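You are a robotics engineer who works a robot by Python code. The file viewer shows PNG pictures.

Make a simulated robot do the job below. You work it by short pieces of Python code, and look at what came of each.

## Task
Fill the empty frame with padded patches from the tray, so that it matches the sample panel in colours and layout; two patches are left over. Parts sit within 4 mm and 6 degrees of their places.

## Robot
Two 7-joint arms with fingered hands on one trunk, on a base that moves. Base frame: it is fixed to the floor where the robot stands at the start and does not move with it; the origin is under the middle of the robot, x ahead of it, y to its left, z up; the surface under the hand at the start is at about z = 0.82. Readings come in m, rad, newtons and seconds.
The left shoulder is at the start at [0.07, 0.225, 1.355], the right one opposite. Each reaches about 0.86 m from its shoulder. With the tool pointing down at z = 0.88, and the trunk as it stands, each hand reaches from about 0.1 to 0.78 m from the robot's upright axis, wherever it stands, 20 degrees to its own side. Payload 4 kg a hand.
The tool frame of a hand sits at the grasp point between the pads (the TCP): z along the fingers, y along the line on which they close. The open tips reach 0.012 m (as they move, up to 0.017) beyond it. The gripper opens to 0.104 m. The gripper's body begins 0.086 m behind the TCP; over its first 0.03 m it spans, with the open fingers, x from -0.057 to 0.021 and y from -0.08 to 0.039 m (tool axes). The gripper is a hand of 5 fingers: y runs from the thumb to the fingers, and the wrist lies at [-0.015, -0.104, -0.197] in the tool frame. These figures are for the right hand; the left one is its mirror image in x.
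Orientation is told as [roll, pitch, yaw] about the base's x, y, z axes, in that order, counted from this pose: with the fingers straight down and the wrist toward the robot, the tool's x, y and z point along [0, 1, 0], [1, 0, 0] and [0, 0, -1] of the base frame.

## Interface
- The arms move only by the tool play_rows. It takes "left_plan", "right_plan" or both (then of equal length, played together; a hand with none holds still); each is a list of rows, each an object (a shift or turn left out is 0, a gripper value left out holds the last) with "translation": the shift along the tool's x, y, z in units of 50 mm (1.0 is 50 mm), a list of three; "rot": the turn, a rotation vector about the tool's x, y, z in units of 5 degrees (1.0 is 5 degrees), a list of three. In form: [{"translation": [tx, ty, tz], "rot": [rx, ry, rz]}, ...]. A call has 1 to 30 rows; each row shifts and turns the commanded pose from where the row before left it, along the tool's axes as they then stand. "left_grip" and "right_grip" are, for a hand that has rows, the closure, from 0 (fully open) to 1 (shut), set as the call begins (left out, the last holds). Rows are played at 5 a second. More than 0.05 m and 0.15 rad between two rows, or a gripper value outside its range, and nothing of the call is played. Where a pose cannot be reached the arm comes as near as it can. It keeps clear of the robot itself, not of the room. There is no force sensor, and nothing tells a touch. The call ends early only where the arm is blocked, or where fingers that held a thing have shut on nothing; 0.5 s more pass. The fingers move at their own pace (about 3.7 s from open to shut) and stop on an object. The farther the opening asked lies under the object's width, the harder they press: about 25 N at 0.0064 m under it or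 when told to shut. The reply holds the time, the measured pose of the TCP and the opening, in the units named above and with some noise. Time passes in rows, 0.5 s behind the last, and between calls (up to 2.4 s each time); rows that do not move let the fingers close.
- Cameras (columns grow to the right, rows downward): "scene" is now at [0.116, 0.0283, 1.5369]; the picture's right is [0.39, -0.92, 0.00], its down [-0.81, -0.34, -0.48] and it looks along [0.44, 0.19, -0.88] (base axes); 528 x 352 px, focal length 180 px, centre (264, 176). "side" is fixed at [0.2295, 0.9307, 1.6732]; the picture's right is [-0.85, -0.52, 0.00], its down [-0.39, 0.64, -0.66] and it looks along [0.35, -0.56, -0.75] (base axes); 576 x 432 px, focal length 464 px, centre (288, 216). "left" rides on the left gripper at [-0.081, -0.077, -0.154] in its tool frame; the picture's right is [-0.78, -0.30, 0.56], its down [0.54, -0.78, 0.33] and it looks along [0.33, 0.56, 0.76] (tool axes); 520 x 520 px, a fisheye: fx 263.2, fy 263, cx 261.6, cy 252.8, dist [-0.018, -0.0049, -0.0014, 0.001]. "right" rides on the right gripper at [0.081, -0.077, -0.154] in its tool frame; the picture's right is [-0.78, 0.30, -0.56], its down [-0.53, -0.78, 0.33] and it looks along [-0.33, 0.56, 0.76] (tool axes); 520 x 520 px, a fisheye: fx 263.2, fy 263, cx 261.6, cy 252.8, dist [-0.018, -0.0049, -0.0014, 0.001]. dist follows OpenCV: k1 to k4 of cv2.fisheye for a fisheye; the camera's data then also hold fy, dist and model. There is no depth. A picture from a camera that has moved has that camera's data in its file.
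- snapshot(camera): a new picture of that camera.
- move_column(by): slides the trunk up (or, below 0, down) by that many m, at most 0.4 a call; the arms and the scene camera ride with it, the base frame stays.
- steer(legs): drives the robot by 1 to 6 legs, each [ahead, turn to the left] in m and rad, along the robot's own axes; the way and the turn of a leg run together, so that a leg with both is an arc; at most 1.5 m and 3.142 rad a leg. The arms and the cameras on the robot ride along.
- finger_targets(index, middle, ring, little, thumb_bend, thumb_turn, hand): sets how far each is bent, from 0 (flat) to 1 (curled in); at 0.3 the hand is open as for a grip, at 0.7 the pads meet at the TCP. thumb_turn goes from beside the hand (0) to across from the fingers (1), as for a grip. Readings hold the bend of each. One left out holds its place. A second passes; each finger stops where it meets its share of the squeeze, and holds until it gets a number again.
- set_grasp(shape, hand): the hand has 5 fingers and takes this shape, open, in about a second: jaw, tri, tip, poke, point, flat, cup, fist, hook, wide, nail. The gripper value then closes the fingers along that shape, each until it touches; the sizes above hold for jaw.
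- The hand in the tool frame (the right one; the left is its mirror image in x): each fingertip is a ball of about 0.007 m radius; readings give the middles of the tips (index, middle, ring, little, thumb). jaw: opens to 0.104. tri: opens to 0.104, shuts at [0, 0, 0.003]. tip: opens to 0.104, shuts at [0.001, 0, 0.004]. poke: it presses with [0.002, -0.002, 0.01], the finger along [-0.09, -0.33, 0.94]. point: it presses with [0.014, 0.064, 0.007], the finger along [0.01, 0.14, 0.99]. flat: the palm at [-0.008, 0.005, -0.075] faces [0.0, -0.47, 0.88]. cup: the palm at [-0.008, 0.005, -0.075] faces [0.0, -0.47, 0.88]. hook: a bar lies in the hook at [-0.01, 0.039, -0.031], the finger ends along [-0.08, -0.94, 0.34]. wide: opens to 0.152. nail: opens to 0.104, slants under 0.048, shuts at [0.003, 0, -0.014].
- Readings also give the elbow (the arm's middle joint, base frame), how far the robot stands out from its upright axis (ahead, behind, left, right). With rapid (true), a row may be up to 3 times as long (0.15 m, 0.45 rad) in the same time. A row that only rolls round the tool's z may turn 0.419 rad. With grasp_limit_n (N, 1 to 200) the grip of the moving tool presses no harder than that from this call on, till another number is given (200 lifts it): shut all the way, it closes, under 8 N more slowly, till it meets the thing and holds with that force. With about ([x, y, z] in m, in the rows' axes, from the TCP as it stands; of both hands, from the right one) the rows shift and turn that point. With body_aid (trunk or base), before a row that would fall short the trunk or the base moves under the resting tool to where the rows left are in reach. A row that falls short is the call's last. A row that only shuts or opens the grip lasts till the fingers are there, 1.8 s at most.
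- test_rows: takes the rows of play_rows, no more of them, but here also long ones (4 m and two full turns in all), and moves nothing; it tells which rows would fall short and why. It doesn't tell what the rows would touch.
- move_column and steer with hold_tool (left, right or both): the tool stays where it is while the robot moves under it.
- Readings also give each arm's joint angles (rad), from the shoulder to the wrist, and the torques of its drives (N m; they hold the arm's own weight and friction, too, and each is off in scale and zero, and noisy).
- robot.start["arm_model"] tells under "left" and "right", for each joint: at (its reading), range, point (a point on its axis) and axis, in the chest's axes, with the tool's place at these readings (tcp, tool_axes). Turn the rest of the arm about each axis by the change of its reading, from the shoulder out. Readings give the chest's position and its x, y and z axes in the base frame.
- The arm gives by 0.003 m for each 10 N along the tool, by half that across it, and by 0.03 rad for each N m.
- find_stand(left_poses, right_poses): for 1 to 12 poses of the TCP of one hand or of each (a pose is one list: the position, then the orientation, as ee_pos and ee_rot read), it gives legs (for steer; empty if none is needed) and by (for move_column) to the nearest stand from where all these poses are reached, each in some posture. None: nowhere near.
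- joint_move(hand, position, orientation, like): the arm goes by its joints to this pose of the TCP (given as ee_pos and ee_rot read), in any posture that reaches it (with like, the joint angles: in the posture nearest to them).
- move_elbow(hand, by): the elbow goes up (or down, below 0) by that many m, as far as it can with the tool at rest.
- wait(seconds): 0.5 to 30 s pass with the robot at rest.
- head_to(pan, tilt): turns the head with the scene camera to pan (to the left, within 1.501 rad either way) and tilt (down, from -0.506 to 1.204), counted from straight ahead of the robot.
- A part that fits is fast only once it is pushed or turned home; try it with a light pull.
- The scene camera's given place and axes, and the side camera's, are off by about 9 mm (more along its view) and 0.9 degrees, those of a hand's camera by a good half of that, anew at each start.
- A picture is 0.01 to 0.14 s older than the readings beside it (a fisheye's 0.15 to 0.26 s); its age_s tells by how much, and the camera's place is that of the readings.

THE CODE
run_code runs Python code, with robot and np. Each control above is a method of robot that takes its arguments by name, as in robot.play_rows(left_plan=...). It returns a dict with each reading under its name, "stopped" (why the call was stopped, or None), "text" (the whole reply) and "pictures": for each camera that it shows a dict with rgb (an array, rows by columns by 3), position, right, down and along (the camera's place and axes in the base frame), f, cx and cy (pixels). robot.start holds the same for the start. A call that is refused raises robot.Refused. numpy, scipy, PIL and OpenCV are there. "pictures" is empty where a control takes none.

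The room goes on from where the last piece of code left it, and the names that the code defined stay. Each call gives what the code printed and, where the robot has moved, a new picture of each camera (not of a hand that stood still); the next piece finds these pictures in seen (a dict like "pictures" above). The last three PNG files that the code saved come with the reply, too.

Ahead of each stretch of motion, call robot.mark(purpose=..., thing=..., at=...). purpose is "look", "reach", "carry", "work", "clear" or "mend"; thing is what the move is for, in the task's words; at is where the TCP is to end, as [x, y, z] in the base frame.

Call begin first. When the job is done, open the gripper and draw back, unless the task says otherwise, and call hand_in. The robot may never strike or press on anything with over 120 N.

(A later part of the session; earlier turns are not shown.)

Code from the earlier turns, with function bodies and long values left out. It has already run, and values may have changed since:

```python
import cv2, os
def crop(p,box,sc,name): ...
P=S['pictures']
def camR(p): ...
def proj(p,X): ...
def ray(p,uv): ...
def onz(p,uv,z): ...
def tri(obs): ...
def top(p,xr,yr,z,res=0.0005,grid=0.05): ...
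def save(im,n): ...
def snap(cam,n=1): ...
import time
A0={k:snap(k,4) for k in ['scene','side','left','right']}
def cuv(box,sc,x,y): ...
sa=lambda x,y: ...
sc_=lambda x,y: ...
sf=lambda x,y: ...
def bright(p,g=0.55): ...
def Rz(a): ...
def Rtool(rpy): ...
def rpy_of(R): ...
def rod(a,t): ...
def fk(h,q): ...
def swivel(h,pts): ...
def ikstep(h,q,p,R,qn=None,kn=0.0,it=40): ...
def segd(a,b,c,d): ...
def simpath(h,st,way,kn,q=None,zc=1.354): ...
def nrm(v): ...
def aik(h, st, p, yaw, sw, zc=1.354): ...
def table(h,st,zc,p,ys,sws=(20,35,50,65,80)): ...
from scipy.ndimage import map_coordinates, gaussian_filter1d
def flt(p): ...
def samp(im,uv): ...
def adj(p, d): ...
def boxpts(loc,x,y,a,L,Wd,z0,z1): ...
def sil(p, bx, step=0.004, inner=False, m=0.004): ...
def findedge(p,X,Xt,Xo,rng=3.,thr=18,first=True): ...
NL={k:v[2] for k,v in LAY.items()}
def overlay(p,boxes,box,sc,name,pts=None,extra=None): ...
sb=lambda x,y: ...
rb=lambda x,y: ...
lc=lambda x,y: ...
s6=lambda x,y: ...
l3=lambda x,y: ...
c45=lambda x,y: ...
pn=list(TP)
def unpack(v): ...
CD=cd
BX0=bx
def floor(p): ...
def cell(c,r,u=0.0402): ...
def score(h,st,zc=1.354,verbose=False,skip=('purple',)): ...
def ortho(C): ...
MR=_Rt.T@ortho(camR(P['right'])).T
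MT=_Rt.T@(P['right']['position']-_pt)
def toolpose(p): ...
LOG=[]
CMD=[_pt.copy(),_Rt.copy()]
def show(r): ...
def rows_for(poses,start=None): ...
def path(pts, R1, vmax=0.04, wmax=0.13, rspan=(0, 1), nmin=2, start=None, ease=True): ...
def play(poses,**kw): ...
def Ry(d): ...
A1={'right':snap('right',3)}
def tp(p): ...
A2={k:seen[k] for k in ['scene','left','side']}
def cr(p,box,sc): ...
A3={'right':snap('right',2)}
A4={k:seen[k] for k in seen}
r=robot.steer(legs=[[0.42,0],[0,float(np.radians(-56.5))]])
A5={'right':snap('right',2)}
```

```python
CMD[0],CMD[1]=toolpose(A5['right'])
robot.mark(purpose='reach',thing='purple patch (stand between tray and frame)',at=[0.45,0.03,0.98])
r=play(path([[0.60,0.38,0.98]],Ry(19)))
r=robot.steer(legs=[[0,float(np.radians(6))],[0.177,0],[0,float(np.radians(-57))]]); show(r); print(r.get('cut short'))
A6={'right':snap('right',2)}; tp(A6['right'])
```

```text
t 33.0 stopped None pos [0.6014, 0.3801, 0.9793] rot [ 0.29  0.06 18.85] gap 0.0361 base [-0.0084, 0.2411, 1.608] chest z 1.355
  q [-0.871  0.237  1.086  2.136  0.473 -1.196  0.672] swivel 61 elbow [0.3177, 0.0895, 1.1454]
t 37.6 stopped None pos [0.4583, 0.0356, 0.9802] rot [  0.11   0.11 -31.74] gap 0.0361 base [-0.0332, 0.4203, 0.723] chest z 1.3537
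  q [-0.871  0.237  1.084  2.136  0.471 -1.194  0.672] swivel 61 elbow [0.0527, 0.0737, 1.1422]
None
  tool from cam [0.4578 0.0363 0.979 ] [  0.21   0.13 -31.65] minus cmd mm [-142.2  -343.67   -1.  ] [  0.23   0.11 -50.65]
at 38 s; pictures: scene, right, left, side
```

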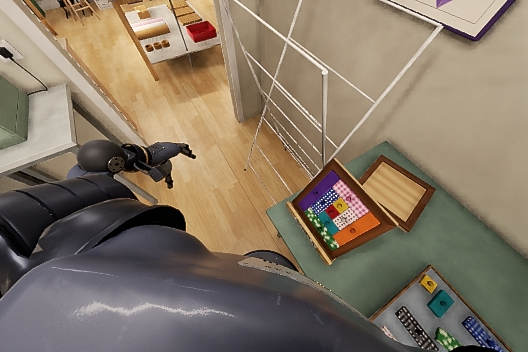

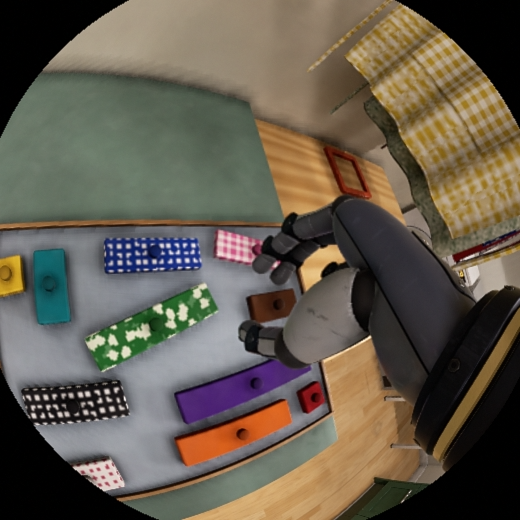

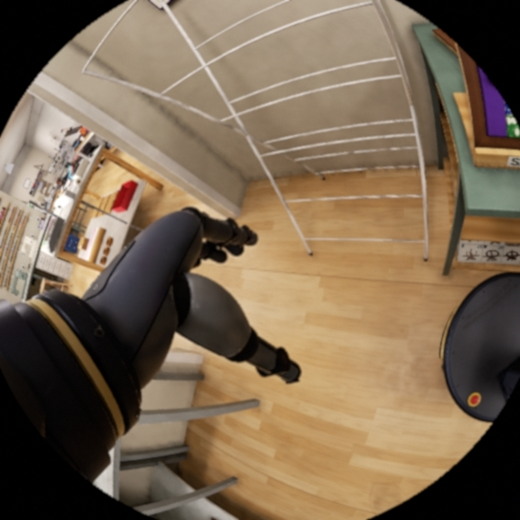

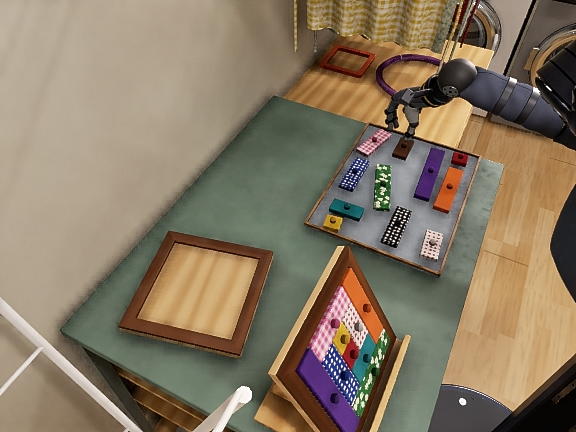

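```python
CMD[0],CMD[1]=toolpose(A6['right']); ST=(-0.033,0.42,0.722)
for k in ['scene','left']: A6[k]=seen[k]
A6['side']=snap('side',3)
HM=np.zeros((520,520),np.uint8); cv2.circle(HM,(262,253),287,1,-1); HM[:4]=0;HM[-4:]=0;HM[:,:4]=0;HM[:,-4:]=0
print([ (rr,float(A6['right']['flt'][int(253+rr*.707),int(262-rr*.707)].mean())) for rr in range(280,305,3)])
BODY=np.array([(328,200),(340,190),(365,194),(420,226),(478,288),(520,280),(520,520),(440,480),(410,440),(408,404),(376,376),(366,340),(330,362),(298,373),(276,366),(276,326),(296,287),(318,270),(322,258),(332,254),(326,246)])
FING=np.array([(334,200),(300,208),(288,208),(276,226),(262,236),(247,262),(252,278),(266,280),(274,290),(290,284),(300,270),(312,264),(322,254),(340,250)])
THUMB=np.array([(234,326),(246,315),(262,320),(284,320),(284,364),(262,362),(244,355),(234,342)])
HM0=HM.copy(); cv2.fillPoly(HM0,[BODY],0); HM1=HM0.copy(); cv2.fillPoly(HM1,[FING],0); cv2.fillPoly(HM1,[THUMB],0)
def inmask(M,uv):
    u=np.round(np.nan_to_num(uv,nan=-5)).astype(int); ok=(u[:,0]>=0)&(u[:,0]<M.shape[1])&(u[:,1]>=0)&(u[:,1]<M.shape[0]); o=np.zeros(len(u),bool); o[ok]=M[u[ok,1],u[ok,0]]>0; return o
RV=[A0['right'],A1['right'],A2['right'],A3['right'],A4['right'],A5['right'],A6['right']]
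ims=[overlay(adj(p,CD['right']),list(BX0.values()),(0,0,400,520),1.5,None) for p in (RV[1],RV[3],RV[5],RV[6])]
save(np.vstack([np.hstack(ims[:2]),np.hstack(ims[2:])]),'a.png')
def ball(p,c,rad=0.007):
    d=nrm(c-p['position']); a=nrm(np.cross(d,[0.3,0.1,1])); b=np.cross(d,a); t=np.linspace(0,2*np.pi,40)[:,None]; return c+rad*(a*np.cos(t)+b*np.sin(t))
t,R=toolpose(A6['right']); tips=[t+R@np.array(x) for x in r['right_fingertips']]; print(r['right_fingertips'])
save(np.hstack([overlay(q,[],(220,200,340,380),5,None,extra=[ball(q,c) for c in tips]) for q in (A6['right'],adj(A6['right'],CD['right']))]),'b.png')
```

```text
[(280, 136.16666666666666), (283, 131.16666666666666), (286, 52.166666666666664), (289, 0.0), (292, 0.0), (295, 0.16666666666666666), (298, 0.16666666666666666), (301, 0.16666666666666666), (304, 0.0)]
[[0.0081, 0.0251, 0.004], [-0.0092, 0.0244, 0.0029], [-0.0247, -0.0068, -0.0549], [-0.0364, -0.0081, -0.061], [-0.0002, -0.0248, 0.0034]]
at 38 s; pictures: a.png, b.png
```

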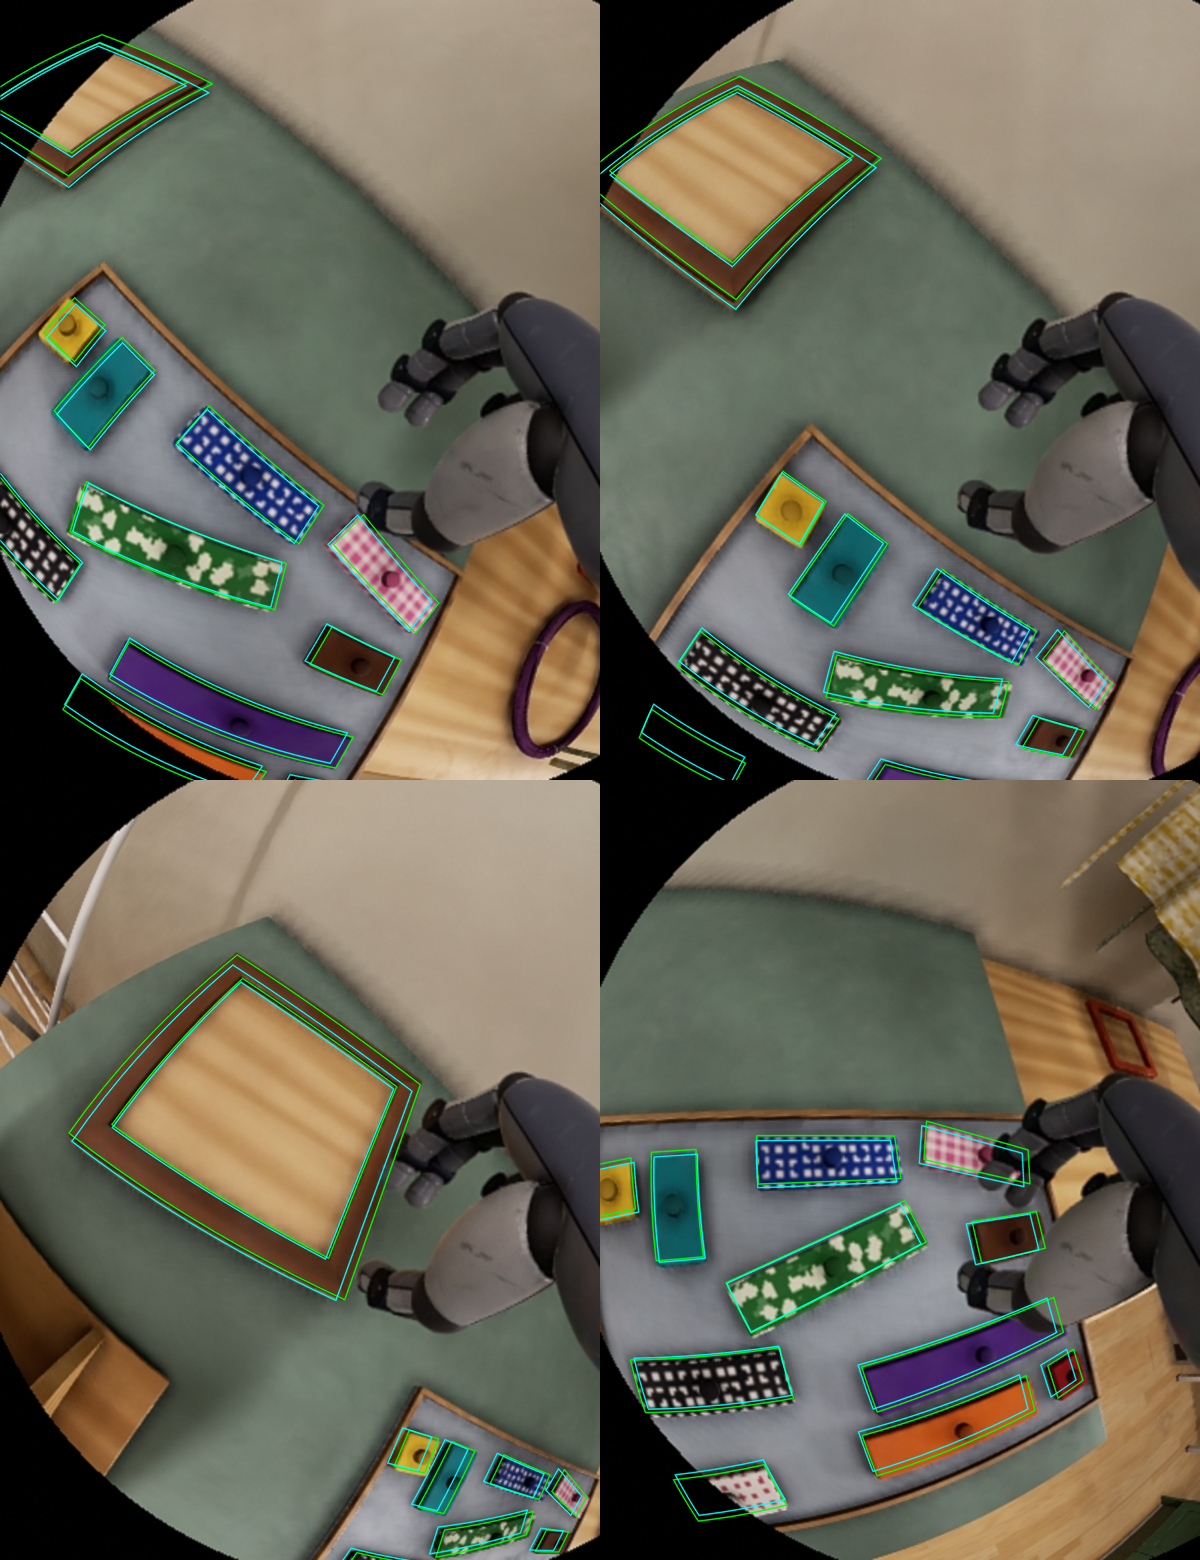

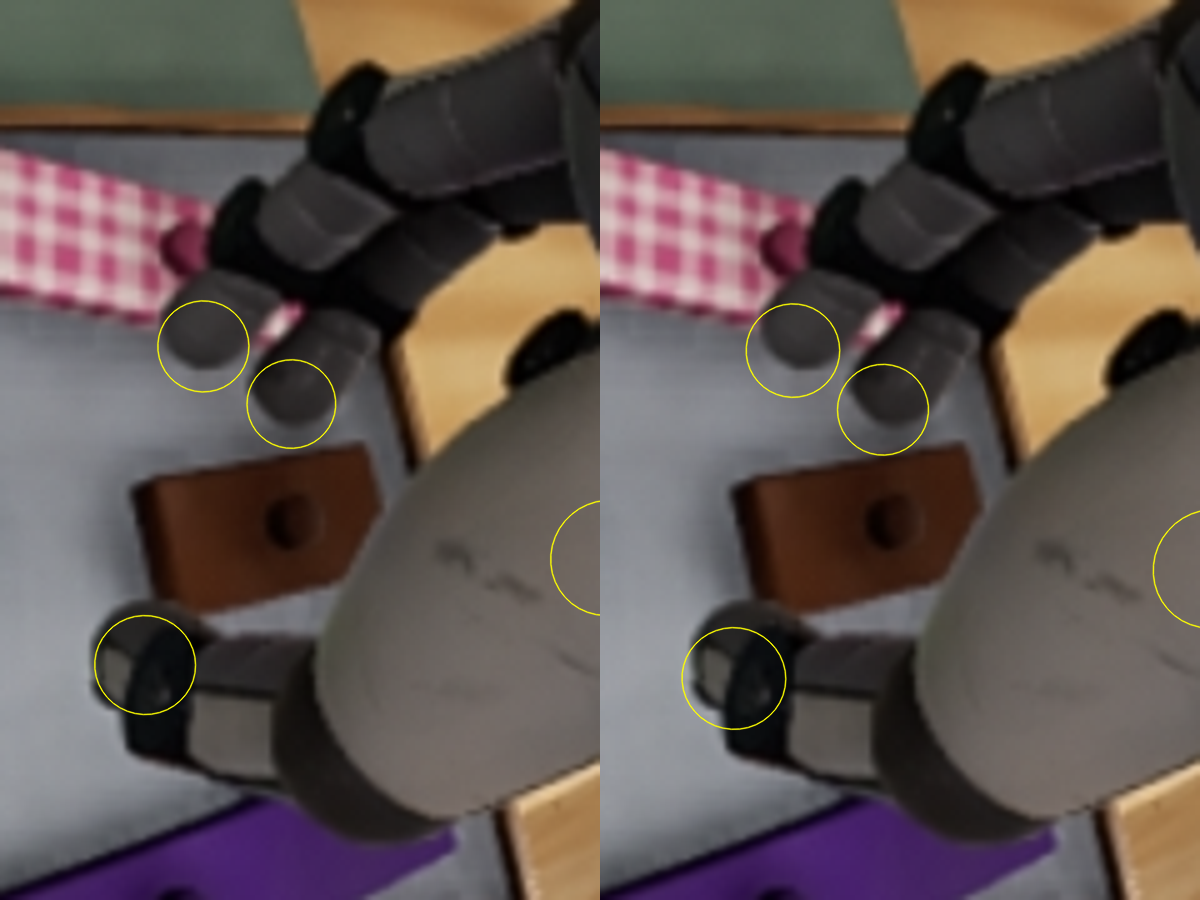

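```python
HM[:]=0; cv2.circle(HM,(262,253),279,1,-1); HM[:4]=0;HM[-4:]=0;HM[:,:4]=0;HM[:,-4:]=0
HM0=HM.copy(); cv2.fillPoly(HM0,[BODY],0); HM1=HM0.copy(); cv2.fillPoly(HM1,[FING],0); cv2.fillPoly(HM1,[THUMB],0)
def findedge(p,X,Xt,Xo,rng=3.,thr=10,frac=0.3):
    uv=proj(p,X); t=nrm(proj(p,Xt)-uv); n=np.stack([-t[:,1],t[:,0]],-1); n*=np.sign(((proj(p,Xo)-uv)*n).sum(1))[:,None]
    s=np.arange(rng+1.5,-rng-1.51,-0.1); pr=samp(flt(p),uv[:,None]+n[:,None]*s[None,:,None])
    g=np.linalg.norm(gaussian_filter1d(pr,5,axis=1,order=1),axis=-1)*10; e=np.full((len(X),2),np.nan); gg=np.zeros(len(X))
    pk=np.zeros_like(g,bool); pk[:,13:-13]=((g[:,1:-1]>=g[:,:-2])&(g[:,1:-1]>g[:,2:]))[:,12:-12]; pk&=g>thr
    mx=(g*pk).max(1); pk&=g>=frac*mx[:,None]; ok=pk.any(1); j=pk.argmax(1)
    e[ok]=(uv+n*s[j][:,None])[ok]; return e,n,g[np.arange(len(j)),j]*ok
class Par:
    def __init__(s): s.val={}; s.pri={}
    def add(s,k,v,sg=None,mu=None):
        s.val[k]=np.atleast_1d(np.array(v,float))
        if sg is not None: s.pri[k]=(s.val[k].copy() if mu is None else np.array(mu,float),np.array(sg,float))
    def solve(s,blocks,free,it=6,c=1.5):
        # blocks: list of (keys, fn(val)->normalised residual); Gauss-Newton with Cauchy weights
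        ix={};n=0
        for k in free: ix[k]=np.arange(n,n+len(s.val[k])); n+=len(s.val[k])
        for _ in range(it):
            H=np.eye(n)*1e-3;g=np.zeros(n);rr=[]
            for keys,fn in blocks:
                r0=fn(s.val); rr.append(r0); ks=[k for k in keys if k in ix]
                if not ks or not len(r0): continue
                J=[]
                for k in ks:
                    for j in range(len(s.val[k])):
                        s.val[k][j]+=1e-6; J.append((fn(s.val)-r0)/1e-6); s.val[k][j]-=1e-6
                J=np.array(J).T; w=1/(1+(r0/c)**2); I=np.concatenate([ix[k] for k in ks]); H[np.ix_(I,I)]+=J.T@(J*w[:,None]); g[I]+=J.T@(w*r0)
            for k in free:
                if k in s.pri: mu,sg=s.pri[k]; H[ix[k],ix[k]]+=1/sg**2; g[ix[k]]+=(s.val[k]-mu)/sg**2
            d=-np.linalg.solve(H,g)
            for k in free: s.val[k]+=d[ix[k]]
        sd=np.sqrt(np.diag(np.linalg.inv(H))); s.sd={k:sd[ix[k]] for k in free}; return rr
G=Par()
G.add('m_right',np.zeros(6),[.003,.003,.005,.008,.008,.008]); G.val['m_right'][:]=CD['right']
G.add('m_side',np.zeros(6),[.006,.006,.009,.012,.012,.012]); G.val['m_side'][:]=CD['side']
G.add('dim',[0.0403,0.002,0.010]); G.add('ztray',[0.826]); G.add('fr',[0.6647,0.5687,0.3161]); G.add('frd',[0.2018,0.2534,0.8405,0.0058,0.016]); G.add('b_right',[0],[0.1]); G.add('b_side',[0],[0.1])
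for k in pn: G.add('T'+k,BX0[k][:3])
def getbox(v,k):
    if k=='fin': f=v['frd']; return (*v['fr'],f[0],f[0],f[2]-f[3],f[2])
    if k=='fout': f=v['frd']; return (*v['fr'],f[1],f[1],f[2]-f[4],f[2])
    u,g,h=v['dim']; z0=v['ztray'][0] if k[0]=='T' else v['frd'][2]-v['frd'][3]
    return (*v[k],NL[k[1:]]*u-g,u-g,z0,z0+h)
def boxkeys(k): return ['fr','frd'] if k[0]=='f' else [k,'dim','ztray' if k[0]=='T' else 'frd']
VIEWS=[]
def addview(p,cam,objs,mask=None):
    n='v%d'%len(VIEWS); G.add(n,np.zeros(6),[.0003]*3+[.001]*3 if cam=='right' else [1e-5]*6); w=dict(p=p,cam=cam,objs=objs,mask=mask,key=n); VIEWS.append(w); return w
def vcam(w,v=None): v=v or G.val; return adj(w['p'],v['m_'+w['cam']]+v[w['key']])
def edges(w,rng):
    p=vcam(w); w['obs']=[]
    for k in w['objs']:
        bx=getbox(G.val,k); l,t,o=sil(p,bx,inner=(k=='fin'),step=0.004)
        if k=='fin': o=-o
        e,n,g=findedge(p,boxpts(l,*bx),boxpts(l+t,*bx),boxpts(l+o,*bx),rng=rng); ok=np.isfinite(e[:,0])
        if w['mask'] is not None: ok&=inmask(w['mask'],e)
        w['obs'].append((k,l[ok],e[ok],n[ok]))
def vblocks(w,sg=0.5):
    out=[]
    for k,l,e,n in w['obs']:
        out.append((['m_'+w['cam'],w['key'],'b_'+w['cam']]+boxkeys(k),lambda v,k=k,l=l,e=e,n=n:(((proj(vcam(w,v),boxpts(l,*getbox(v,k)))-e)*n).sum(1)+v['b_'+w['cam']])/sg))
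    return out
allT=['T'+k for k in pn]
for i,p in enumerate(RV): addview(p,'right',allT+['fin','fout'],HM1)
addview(A6['side'],'side',allT+['fin','fout'])
def report():
    for k in ['m_right','m_side','dim','ztray','fr','frd','b_right','b_side']: print(k,np.round(G.val[k],4),np.round(G.sd.get(k,0),4))
t0=time.time()
for rng in (4,3,2,1.5):
    for w in VIEWS: edges(w,rng if w['cam']=='right' else min(rng,2))
    rr=G.solve(sum([vblocks(w) for w in VIEWS],[]),list(G.val),it=4,c=0.8); print(rng,np.median(np.abs(np.concatenate(rr)))*.5,time.time()-t0)
report()
for w in VIEWS: print(w['key'],np.round(G.val[w['key']]*1e3,2))
for k in allT: print(k,np.round(G.val[k][:2],4),round(np.degrees(G.val[k][2]),2))
q=vcam(VIEWS[6]); overlay(q,[],(220,200,340,380),5,'b.png',extra=[ball(q,c) for c in tips])
overlay(q,[getbox(G.val,k) for k in allT],(0,210,340,500),4,'a.png',np.concatenate([o[2] for o in VIEWS[6]['obs']]))
```

```text
4 0.30826588724394993 0.7219674587249756
3 0.2327389066104956 1.424386978149414
2 0.18432754491226225 2.1047775745391846
1.5 0.16586973379971093 2.763298273086548
m_right [ 0.0012 -0.0008  0.0068 -0.0083 -0.0013  0.0036] [0.0019 0.0012 0.0026 0.0008 0.0007 0.0009]
m_side [-0.0019 -0.003  -0.0034 -0.0004  0.0094 -0.0049] [0.0012 0.0025 0.0027 0.0011 0.001  0.001 ]
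dim [0.04   0.0007 0.01  ] [0.0001 0.0001 0.0002]
ztray [0.8292] [0.0034]
fr [0.6606 0.569  0.3151] [0.0007 0.0007 0.0011]
frd [0.2014 0.2517 0.843  0.0072 0.0186] [0.0003 0.0003 0.0034 0.0002 0.0003]
b_right [0.0477] [0.0429]
b_side [0.0485] [0.0306]
v0 [ 0.08  0.33 -0.11  0.65 -0.29 -3.14]
v1 [ 0.64 -0.3  -0.06 -2.    1.76  0.9 ]
v2 [ 0.35  0.1   0.17  1.83 -0.29 -0.53]
v3 [-0.79 -0.65  0.01 -1.92  0.35  6.22]
v4 [-0.48  0.29 -0.45 -0.49 -1.59 -1.37]
v5 [ 0.32  0.27  0.39  1.39 -0.53 -1.37]
v6 [-0.1  -0.05  0.08  0.41  0.58 -0.66]
v7 [-0. -0. -0. -0.  0. -0.]
Tpurple [ 0.3725 -0.0299] 97.57
Tpink [ 0.5492 -0.0651] 80.22
Torange [0.3111 0.0014] 95.07
Tgreen [0.4581 0.0834] 112.25
Tblue [0.5403 0.0788] 93.58
Tyellow [0.5089 0.2594] 12.25
Tred [ 0.3232 -0.1256] 10.33
Twhite [0.2858 0.1988] 101.27
Tteal [0.5007 0.2028] 6.61
Tbrown [ 0.4708 -0.0856] 94.77
Tblack [0.3778 0.1879] 93.32
at 38 s; pictures: b.png, a.png
```

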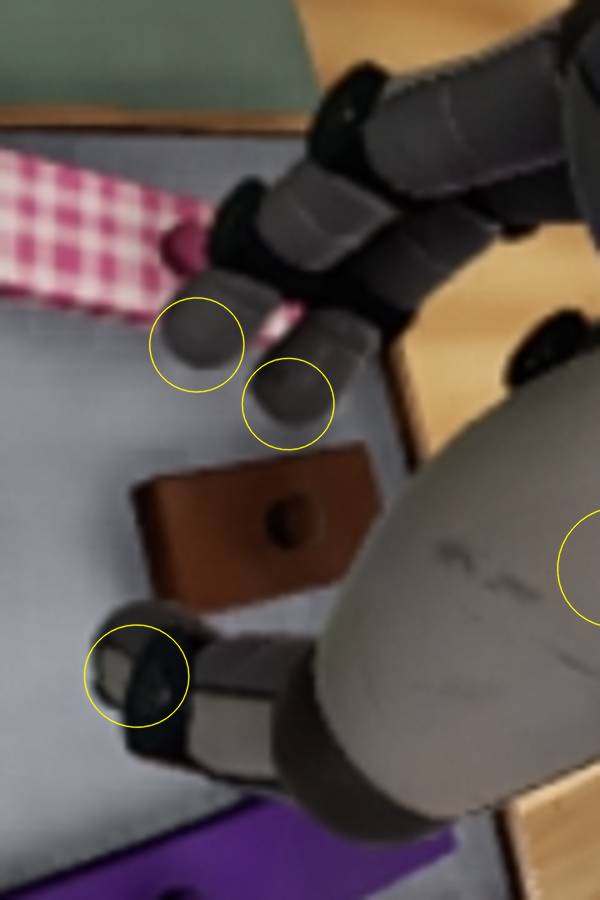

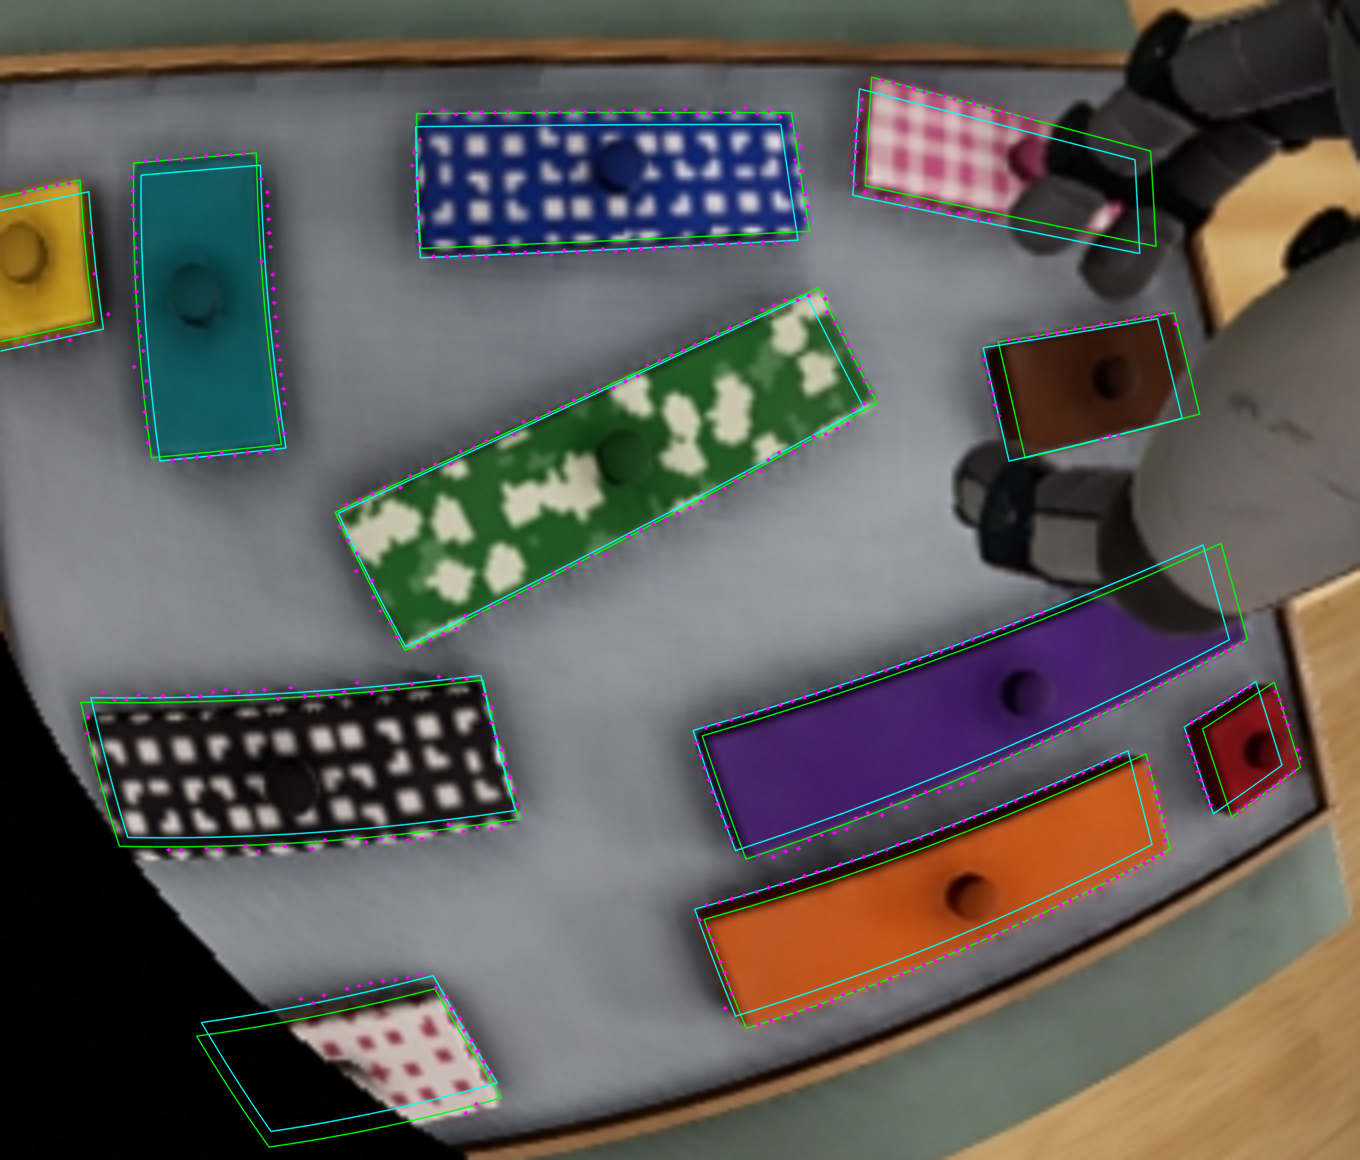

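```python
tl=np.array([l['right_fingertips'] for l in LOG[2:]]); print(np.round(tl.mean(0),4),np.round(tl.std(0),4)); TIP66=tl.mean(0)
save(np.hstack([cr(bright(A4['right'],.75),(235,235,305,295),10),cr(bright(A4['right'],.75),(225,305,295,365),10)]),'a.png')
save(np.hstack([cr(bright(A0['right'],.75),(258,205,328,265),10),cr(bright(A0['right'],.75),(210,345,280,405),10)]),'b.png')
```

```text
[[ 0.0081  0.0251  0.004 ]
 [-0.0092  0.0244  0.0029]
 [-0.0247 -0.0068 -0.0549]
 [-0.0364 -0.0081 -0.061 ]
 [-0.0002 -0.0248  0.0034]] [[0. 0. 0.]
 [0. 0. 0.]
 [0. 0. 0.]
 [0. 0. 0.]
 [0. 0. 0.]]
at 38 s; pictures: a.png, b.png
```

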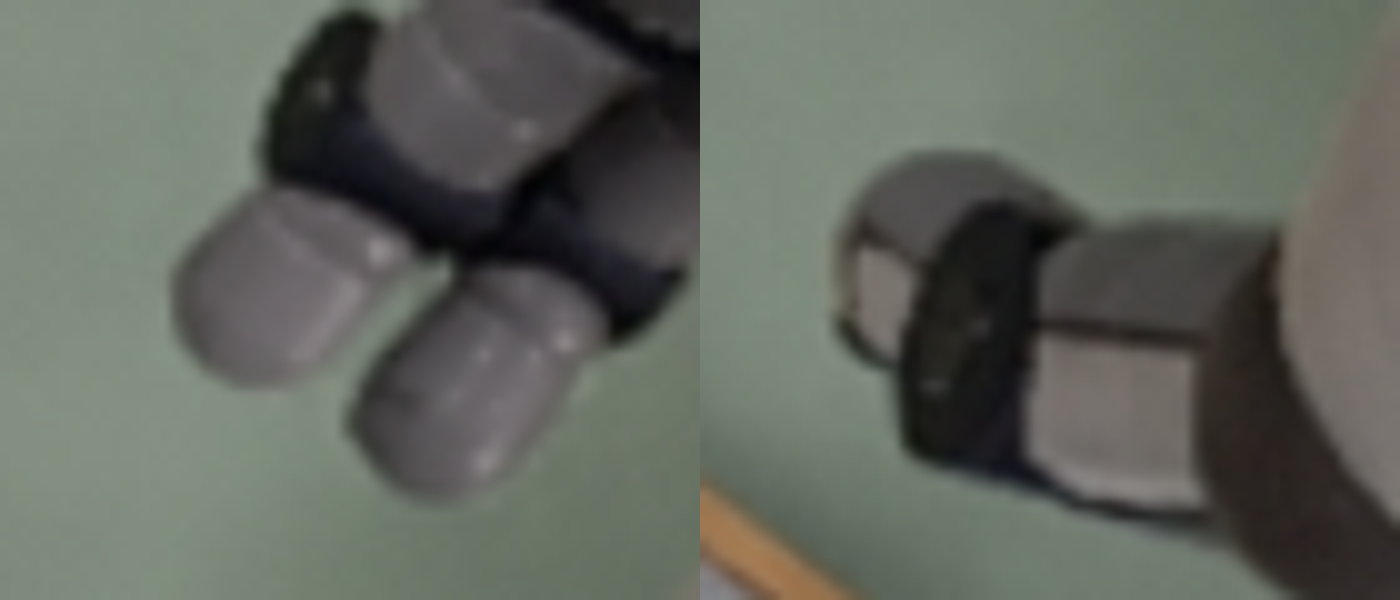

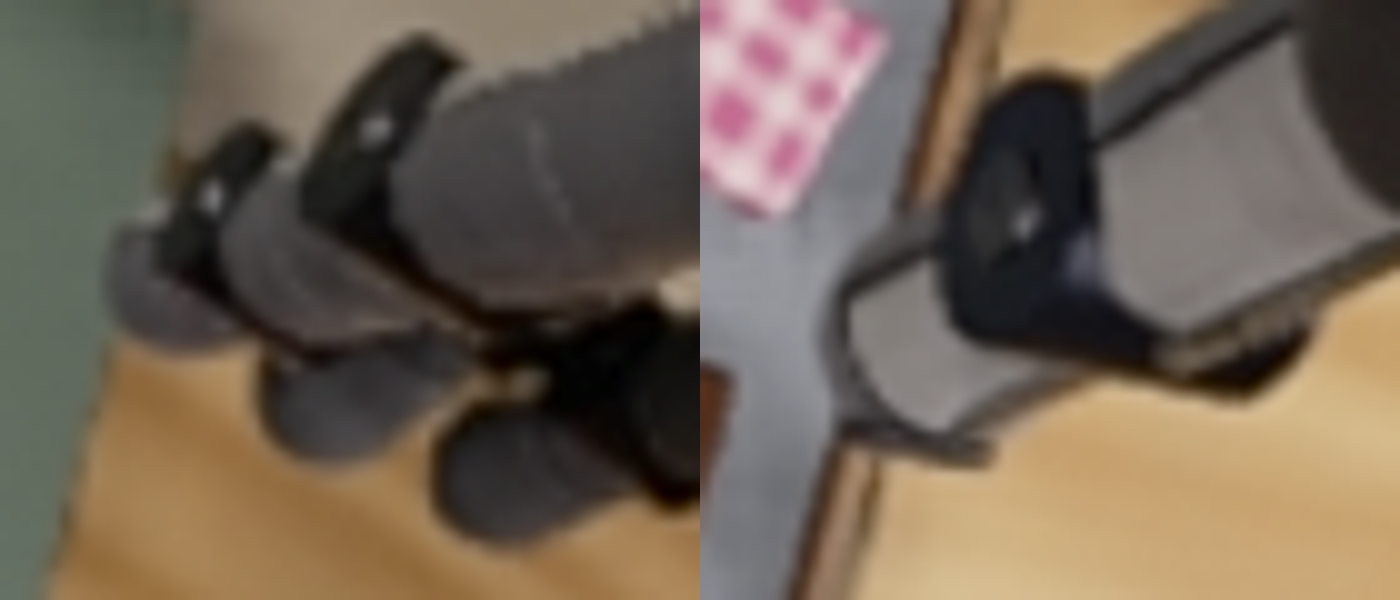

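```python
TIPOBS=[([0.0082,0.0248,0.004],cuv((235,235),10,258,302)),([-0.0092,0.0246,0.0036],cuv((235,235),10,433,421)),([-0.0002,-0.0250,0.003],cuv((225,305),10,250,265)),
([0.006,0.0585,0.0028],cuv((258,205),10,184,276)),([-0.011,0.0592,0.004],cuv((258,205),10,335,388)),([-0.0282,0.06,0.0],cuv((258,205),10,505,474)),([0,-0.0593,0.0016],cuv((210,345),10,245,335))]
PT=dict(P['right']); PT['position']=MT; PT['right'],PT['down'],PT['along']=MR.T   # nominal camera in the tool frame
def tipres(v): return ((proj(adj(PT,v['m_right']),np.array([a for a,b in TIPOBS]))-np.array([b for a,b in TIPOBS]))/0.6).ravel()
TIPB=[(['m_right'],tipres)]
SOLID=('purple','orange','teal','red','yellow','brown','in','out')
def edges(w,rng):
    p=vcam(w); w['obs']=[]
    for k in w['objs']:
        bx=getbox(G.val,k); l,t,o=sil(p,bx,inner=(k=='fin'),step=0.004)
        if k=='fin': o=-o
        e,n,g=findedge(p,boxpts(l,*bx),boxpts(l+t,*bx),boxpts(l+o,*bx),rng=rng,thr=17,frac=0.7 if k[1:] in SOLID else 0.4); ok=np.isfinite(e[:,0])
        if k=='fout': ok&=l[:,2]>0.5
        if w['mask'] is not None: ok&=inmask(w['mask'],e)
        w['obs'].append((k,l[ok],e[ok],n[ok]))
def vblocks(w,sg=0.6):
    out=[]
    for k,l,e,n in w['obs']:
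        s_=sg if k[1:] in SOLID else 2*sg
        out.append((['m_'+w['cam'],w['key'],'b_'+w['cam']]+boxkeys(k),lambda v,k=k,l=l,e=e,n=n,s_=s_:(((proj(vcam(w,v),boxpts(l,*getbox(v,k)))-e)*n).sum(1)+v['b_'+w['cam']])/s_))
    return out
for w in VIEWS[:7]: G.pri[w['key']]=(np.zeros(6),np.array([.0006]*3+[.002]*3))
G.val['Twhite'][:]=[0.2842,0.199,np.radians(99.4)]; G.val['Tblack'][:]=[0.3752,0.188,np.radians(94.8)]; G.pri['frd']=(np.array([0.2,0.25,0.84,0.007,0.018]),np.array([1,1,1,1,0.01]))
for rng in (2.5,2,1.5,1.5):
    for w in VIEWS: edges(w,rng if w['cam']=='right' else min(rng,1.5))
    rr=G.solve(sum([vblocks(w) for w in VIEWS],[])+TIPB,list(G.val),it=5,c=1.0)
report(); print(np.round(tipres(G.val).reshape(-1,2)*.6,1).tolist())
for w in VIEWS: print(w['key'],np.round(G.val[w['key']]*1e3,2),np.round([np.median(np.abs(f(G.val)))*.6 if len(f(G.val)) else 0 for _,f in vblocks(w)],2))
for k in allT: print(k,np.round(G.val[k][:2],4),round(np.degrees(G.val[k][2]),2))
q=vcam(VIEWS[6])
overlay(q,[getbox(G.val,k) for k in allT],(0,210,340,500),4,'a.png',np.concatenate([o[2] for o in VIEWS[6]['obs']]))
overlay(vcam(VIEWS[5]),[getbox(G.val,k) for k in ['fin','fout']],(40,105,290,355),5,'b.png',np.concatenate([o[2] for o in VIEWS[5]['obs']]))
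print(robot.test_rows(right_plan=rows_for([(np.r_[G.val['Tpurple'][:2],0.88],Ry(-35)),(np.r_[G.val['Tpurple'][:2],0.845],Ry(-35)),(np.r_[G.val['Tpurple'][:2],0.9],Ry(-35)),(np.array([0.58,0.2,0.91]),Ry(10)),(np.array([0.66,0.45,0.91]),Ry(55)),(np.r_[cell(0,2),0.88],Ry(65)),(np.r_[cell(0,2),0.85],Ry(65))]))['text'])
```

```text
m_right [-0.0005  0.0018  0.0069 -0.0088 -0.0002  0.004 ] [0.0003 0.0003 0.0008 0.0013 0.0011 0.0014]
m_side [ 0.0005 -0.0015 -0.0011 -0.0002  0.0096 -0.0043] [0.0018 0.0018 0.0017 0.0016 0.0015 0.0014]
dim [0.04   0.0011 0.0102] [0.0001 0.0002 0.0002]
ztray [0.8277] [0.001]
fr [0.6583 0.5675 0.3145] [0.0009 0.0007 0.0017]
frd [0.201  0.2514 0.8414 0.0067 0.018 ] [0.0004 0.0006 0.001  0.0003 0.01  ]
b_right [0.1194] [0.0562]
b_side [0.0379] [0.0398]
[[0.3, 0.1], [0.8, -0.1], [-0.2, -0.1], [-0.1, 0.1], [-0.5, 0.1], [0.4, 0.0], [-0.7, 0.6]]
v0 [ 0.13  0.55 -0.24  1.29 -0.53 -3.53] [0.11 0.15 0.17 0.15 0.19 0.28 0.21 0.   0.2  0.1  0.35 0.09 0.07]
v1 [ 0.66 -0.57 -0.14 -2.25  0.68  1.08] [0.16 0.2  1.36 0.15 0.15 0.31 1.52 0.   0.17 0.11 0.26 0.09 0.09]
v2 [ 0.19  0.03  0.06  2.28 -1.02 -0.51] [0.11 0.11 1.56 0.18 0.15 0.11 0.   0.   0.13 0.18 0.32 0.11 0.01]
v3 [-1.07 -1.   -0.1  -2.13  0.33  6.31] [1.44 0.14 0.   0.13 0.09 0.12 0.   0.   0.17 0.1  0.2  0.09 0.09]
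v4 [-0.67  0.05 -0.58 -0.45 -1.83 -1.34] [1.48 0.14 0.   0.14 0.14 0.12 0.   0.   0.14 0.11 0.21 0.08 0.09]
v5 [ 0.54  0.4   0.66  1.63 -0.79 -1.23] [0.   0.11 0.   0.24 0.28 0.38 0.   0.   0.1  0.2  0.18 0.11 0.09]
v6 [ 0.38  0.02  0.69  0.49  3.27 -0.89] [0.19 0.16 0.18 0.19 0.15 0.27 0.12 0.13 0.18 0.11 0.32 0.   0.  ]
v7 [ 0. -0. -0. -0.  0. -0.] [0.16 0.13 0.26 0.16 0.18 0.25 0.2  0.25 0.17 0.07 0.45 0.14 0.13]
Tpurple [ 0.3702 -0.0302] 97.44
Tpink [ 0.5468 -0.0656] 79.98
Torange [0.3087 0.0009] 94.96
Tgreen [0.4557 0.0828] 112.28
Tblue [0.5378 0.0784] 93.46
Tyellow [0.5066 0.2587] 12.25
Tred [ 0.3206 -0.126 ] 9.98
Twhite [0.2828 0.1981] 99.85
Tteal [0.4983 0.2022] 6.57
Tbrown [ 0.4683 -0.086 ] 94.73
Tblack [0.3757 0.1873] 93.5
every row is in reach
right fingertips at the last pose, as now bent (base frame): [[0.644, 0.671, 0.845], [0.66, 0.663, 0.846], [0.661, 0.627, 0.905], [0.671, 0.621, 0.911], [0.631, 0.622, 0.847]]
at 38 s; pictures: scene, side, a.png, b.png
```

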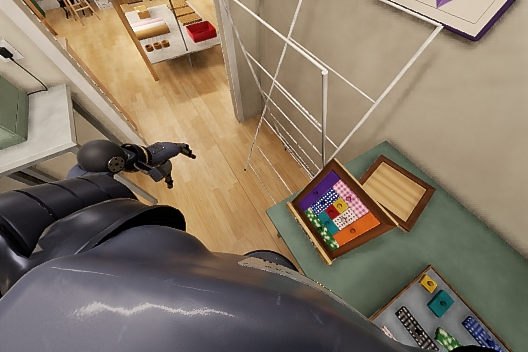

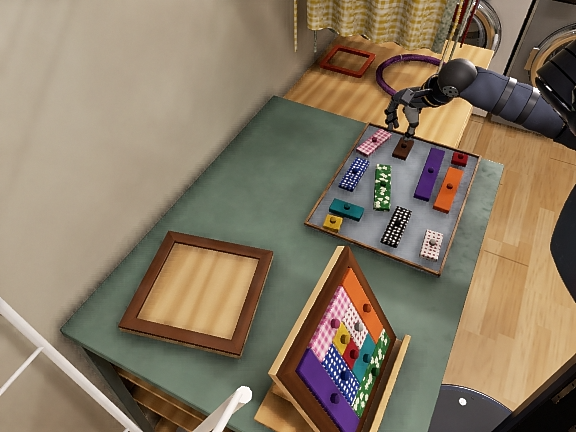

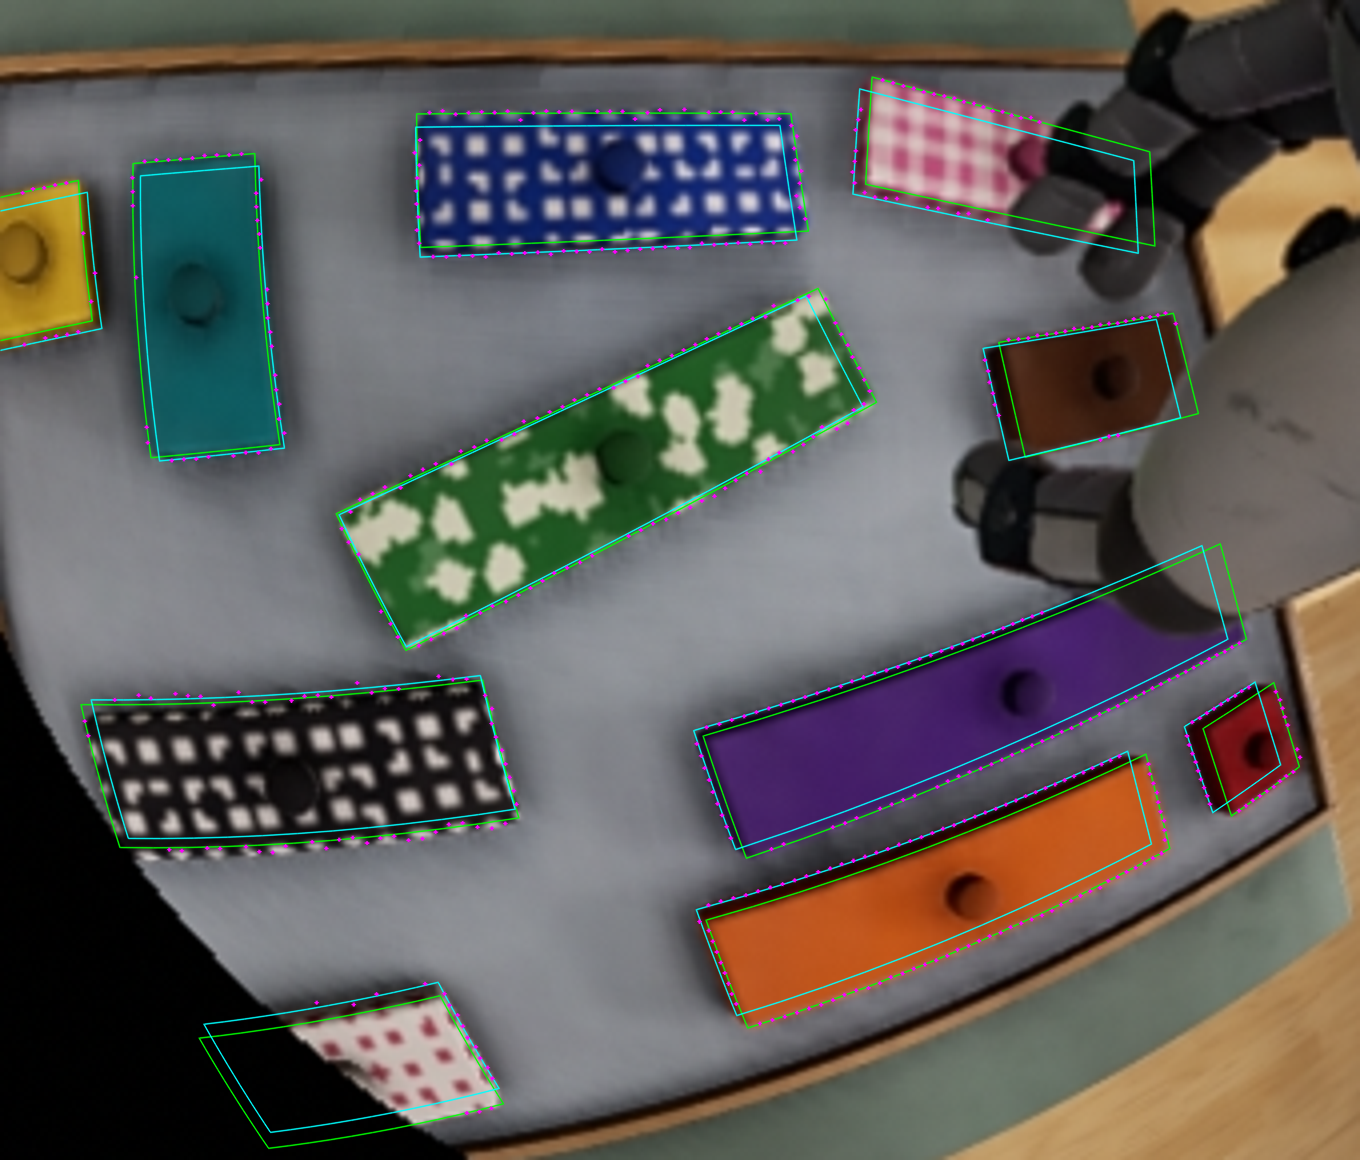

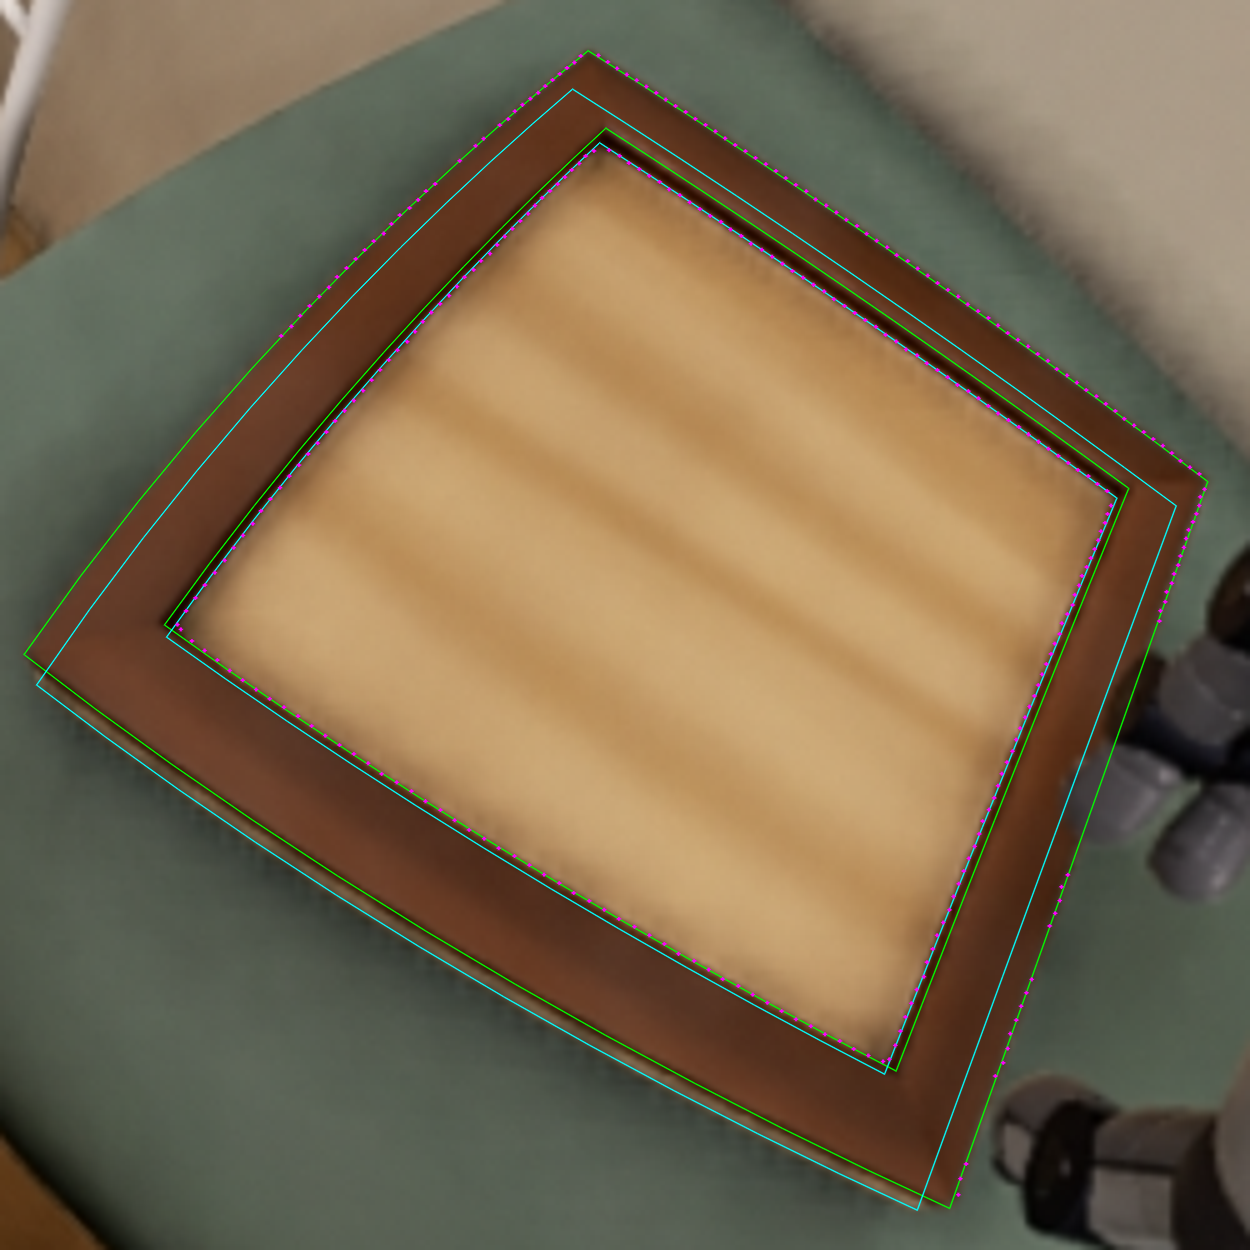

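```python
FC=G.val['fr'][:2].copy(); phi=G.val['fr'][2]
KT=np.array([-0.0004,0.002,0.0])  # where the knob's axis should be in the tool frame
def hold(ps,n=2): return ps+[ps[-1]]*n
Rg=Ry(-35); tg=np.r_[G.val['Tpurple'][:2],0.864]-Rg@KT
robot.mark(purpose='reach',thing='purple patch',at=[float(tg[0]),float(tg[1]),0.849])
r=play(hold(path([tg+[0,0,0.05],tg],Rg,vmax=0.03)),right_grip=0.72); print(r['right_fingertips'])
p=snap('right',3); tp(p)
w=addview(p,'right',allT,HM1)
def localize(w,extra=(),rngs=(4,2.5,1.5),pri=(0.003,0.008)):
    old=G.pri[w['key']]; G.pri[w['key']]=(np.zeros(6),np.array([pri[0]]*3+[pri[1]]*3))
    for rng in rngs:
        edges(w,rng); rr=G.solve(vblocks(w),[w['key']]+list(extra),it=5,c=1.0)
    G.pri[w['key']]=old; print(w['key'],np.round(G.val[w['key']]*1e3,2),'res',{o[0]:round(float(np.median(np.abs(x))*.6),2) for o,x in zip(w['obs'],rr) if len(x)})
def truetool(w):
    # tool pose that agrees with the picture
    q=vcam(w); c=adj(PT,G.val['m_right']); R=camR(q).T@camR(c); return q['position']-R@c['position'],R
def knob(bx,rad=0.007,h=0.007):
    t=np.linspace(0,2*np.pi,40); return [np.stack([bx[0]+rad*np.cos(t),bx[1]+rad*np.sin(t),np.full(40,z)],-1) for z in (bx[6],bx[6]+h)]
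localize(w); t,R=truetool(w); print(np.round(t,4),np.round(np.degrees(rpy_of(R)),2))
overlay(vcam(w),[getbox(G.val,k) for k in allT],(0,80,360,480),3.2,'a.png',np.concatenate([o[2] for o in w['obs']]))
save(np.hstack([overlay(bright(vcam(w),.6),[],(220,250,300,340),8,None,extra=e) for e in ([],knob(getbox(G.val,'Tpurple')))]),'b.png')
```

```text
t 39.7 stopped None pos [0.3705, -0.0282, 0.8645] rot [ -0.29   0.11 -34.84] gap 0.0298 base [-0.0332, 0.4203, 0.723] chest z 1.3537
  q [-0.901  0.01   1.033  1.843  0.476 -0.761  0.473] swivel 71 elbow [-0.0066, 0.117, 1.1424]
[[0.0075, 0.0202, 0.004], [-0.0092, 0.0218, 0.0026], [-0.0247, -0.0068, -0.0549], [-0.0358, -0.0082, -0.0622], [-0.0011, -0.0228, 0.0036]]
  tool from cam [ 0.3697 -0.0298  0.8639] [ -0.35   0.09 -34.74] minus cmd mm [ 0.94 -1.   -0.14] [-0.24  0.28  0.26]
v8 [ 1.03 -0.38 -0.89 -1.39 -2.38 -1.94] res {'Tpink': 0.2, 'Torange': 0.18, 'Tgreen': 0.15, 'Tblue': 0.19, 'Tred': 0.47, 'Tbrown': 0.17, 'Tblack': 0.64}
[ 0.3695 -0.0297  0.865 ] [ -0.33   0.26 -34.65]
at 40 s; pictures: scene, right, side, a.png, b.png
```

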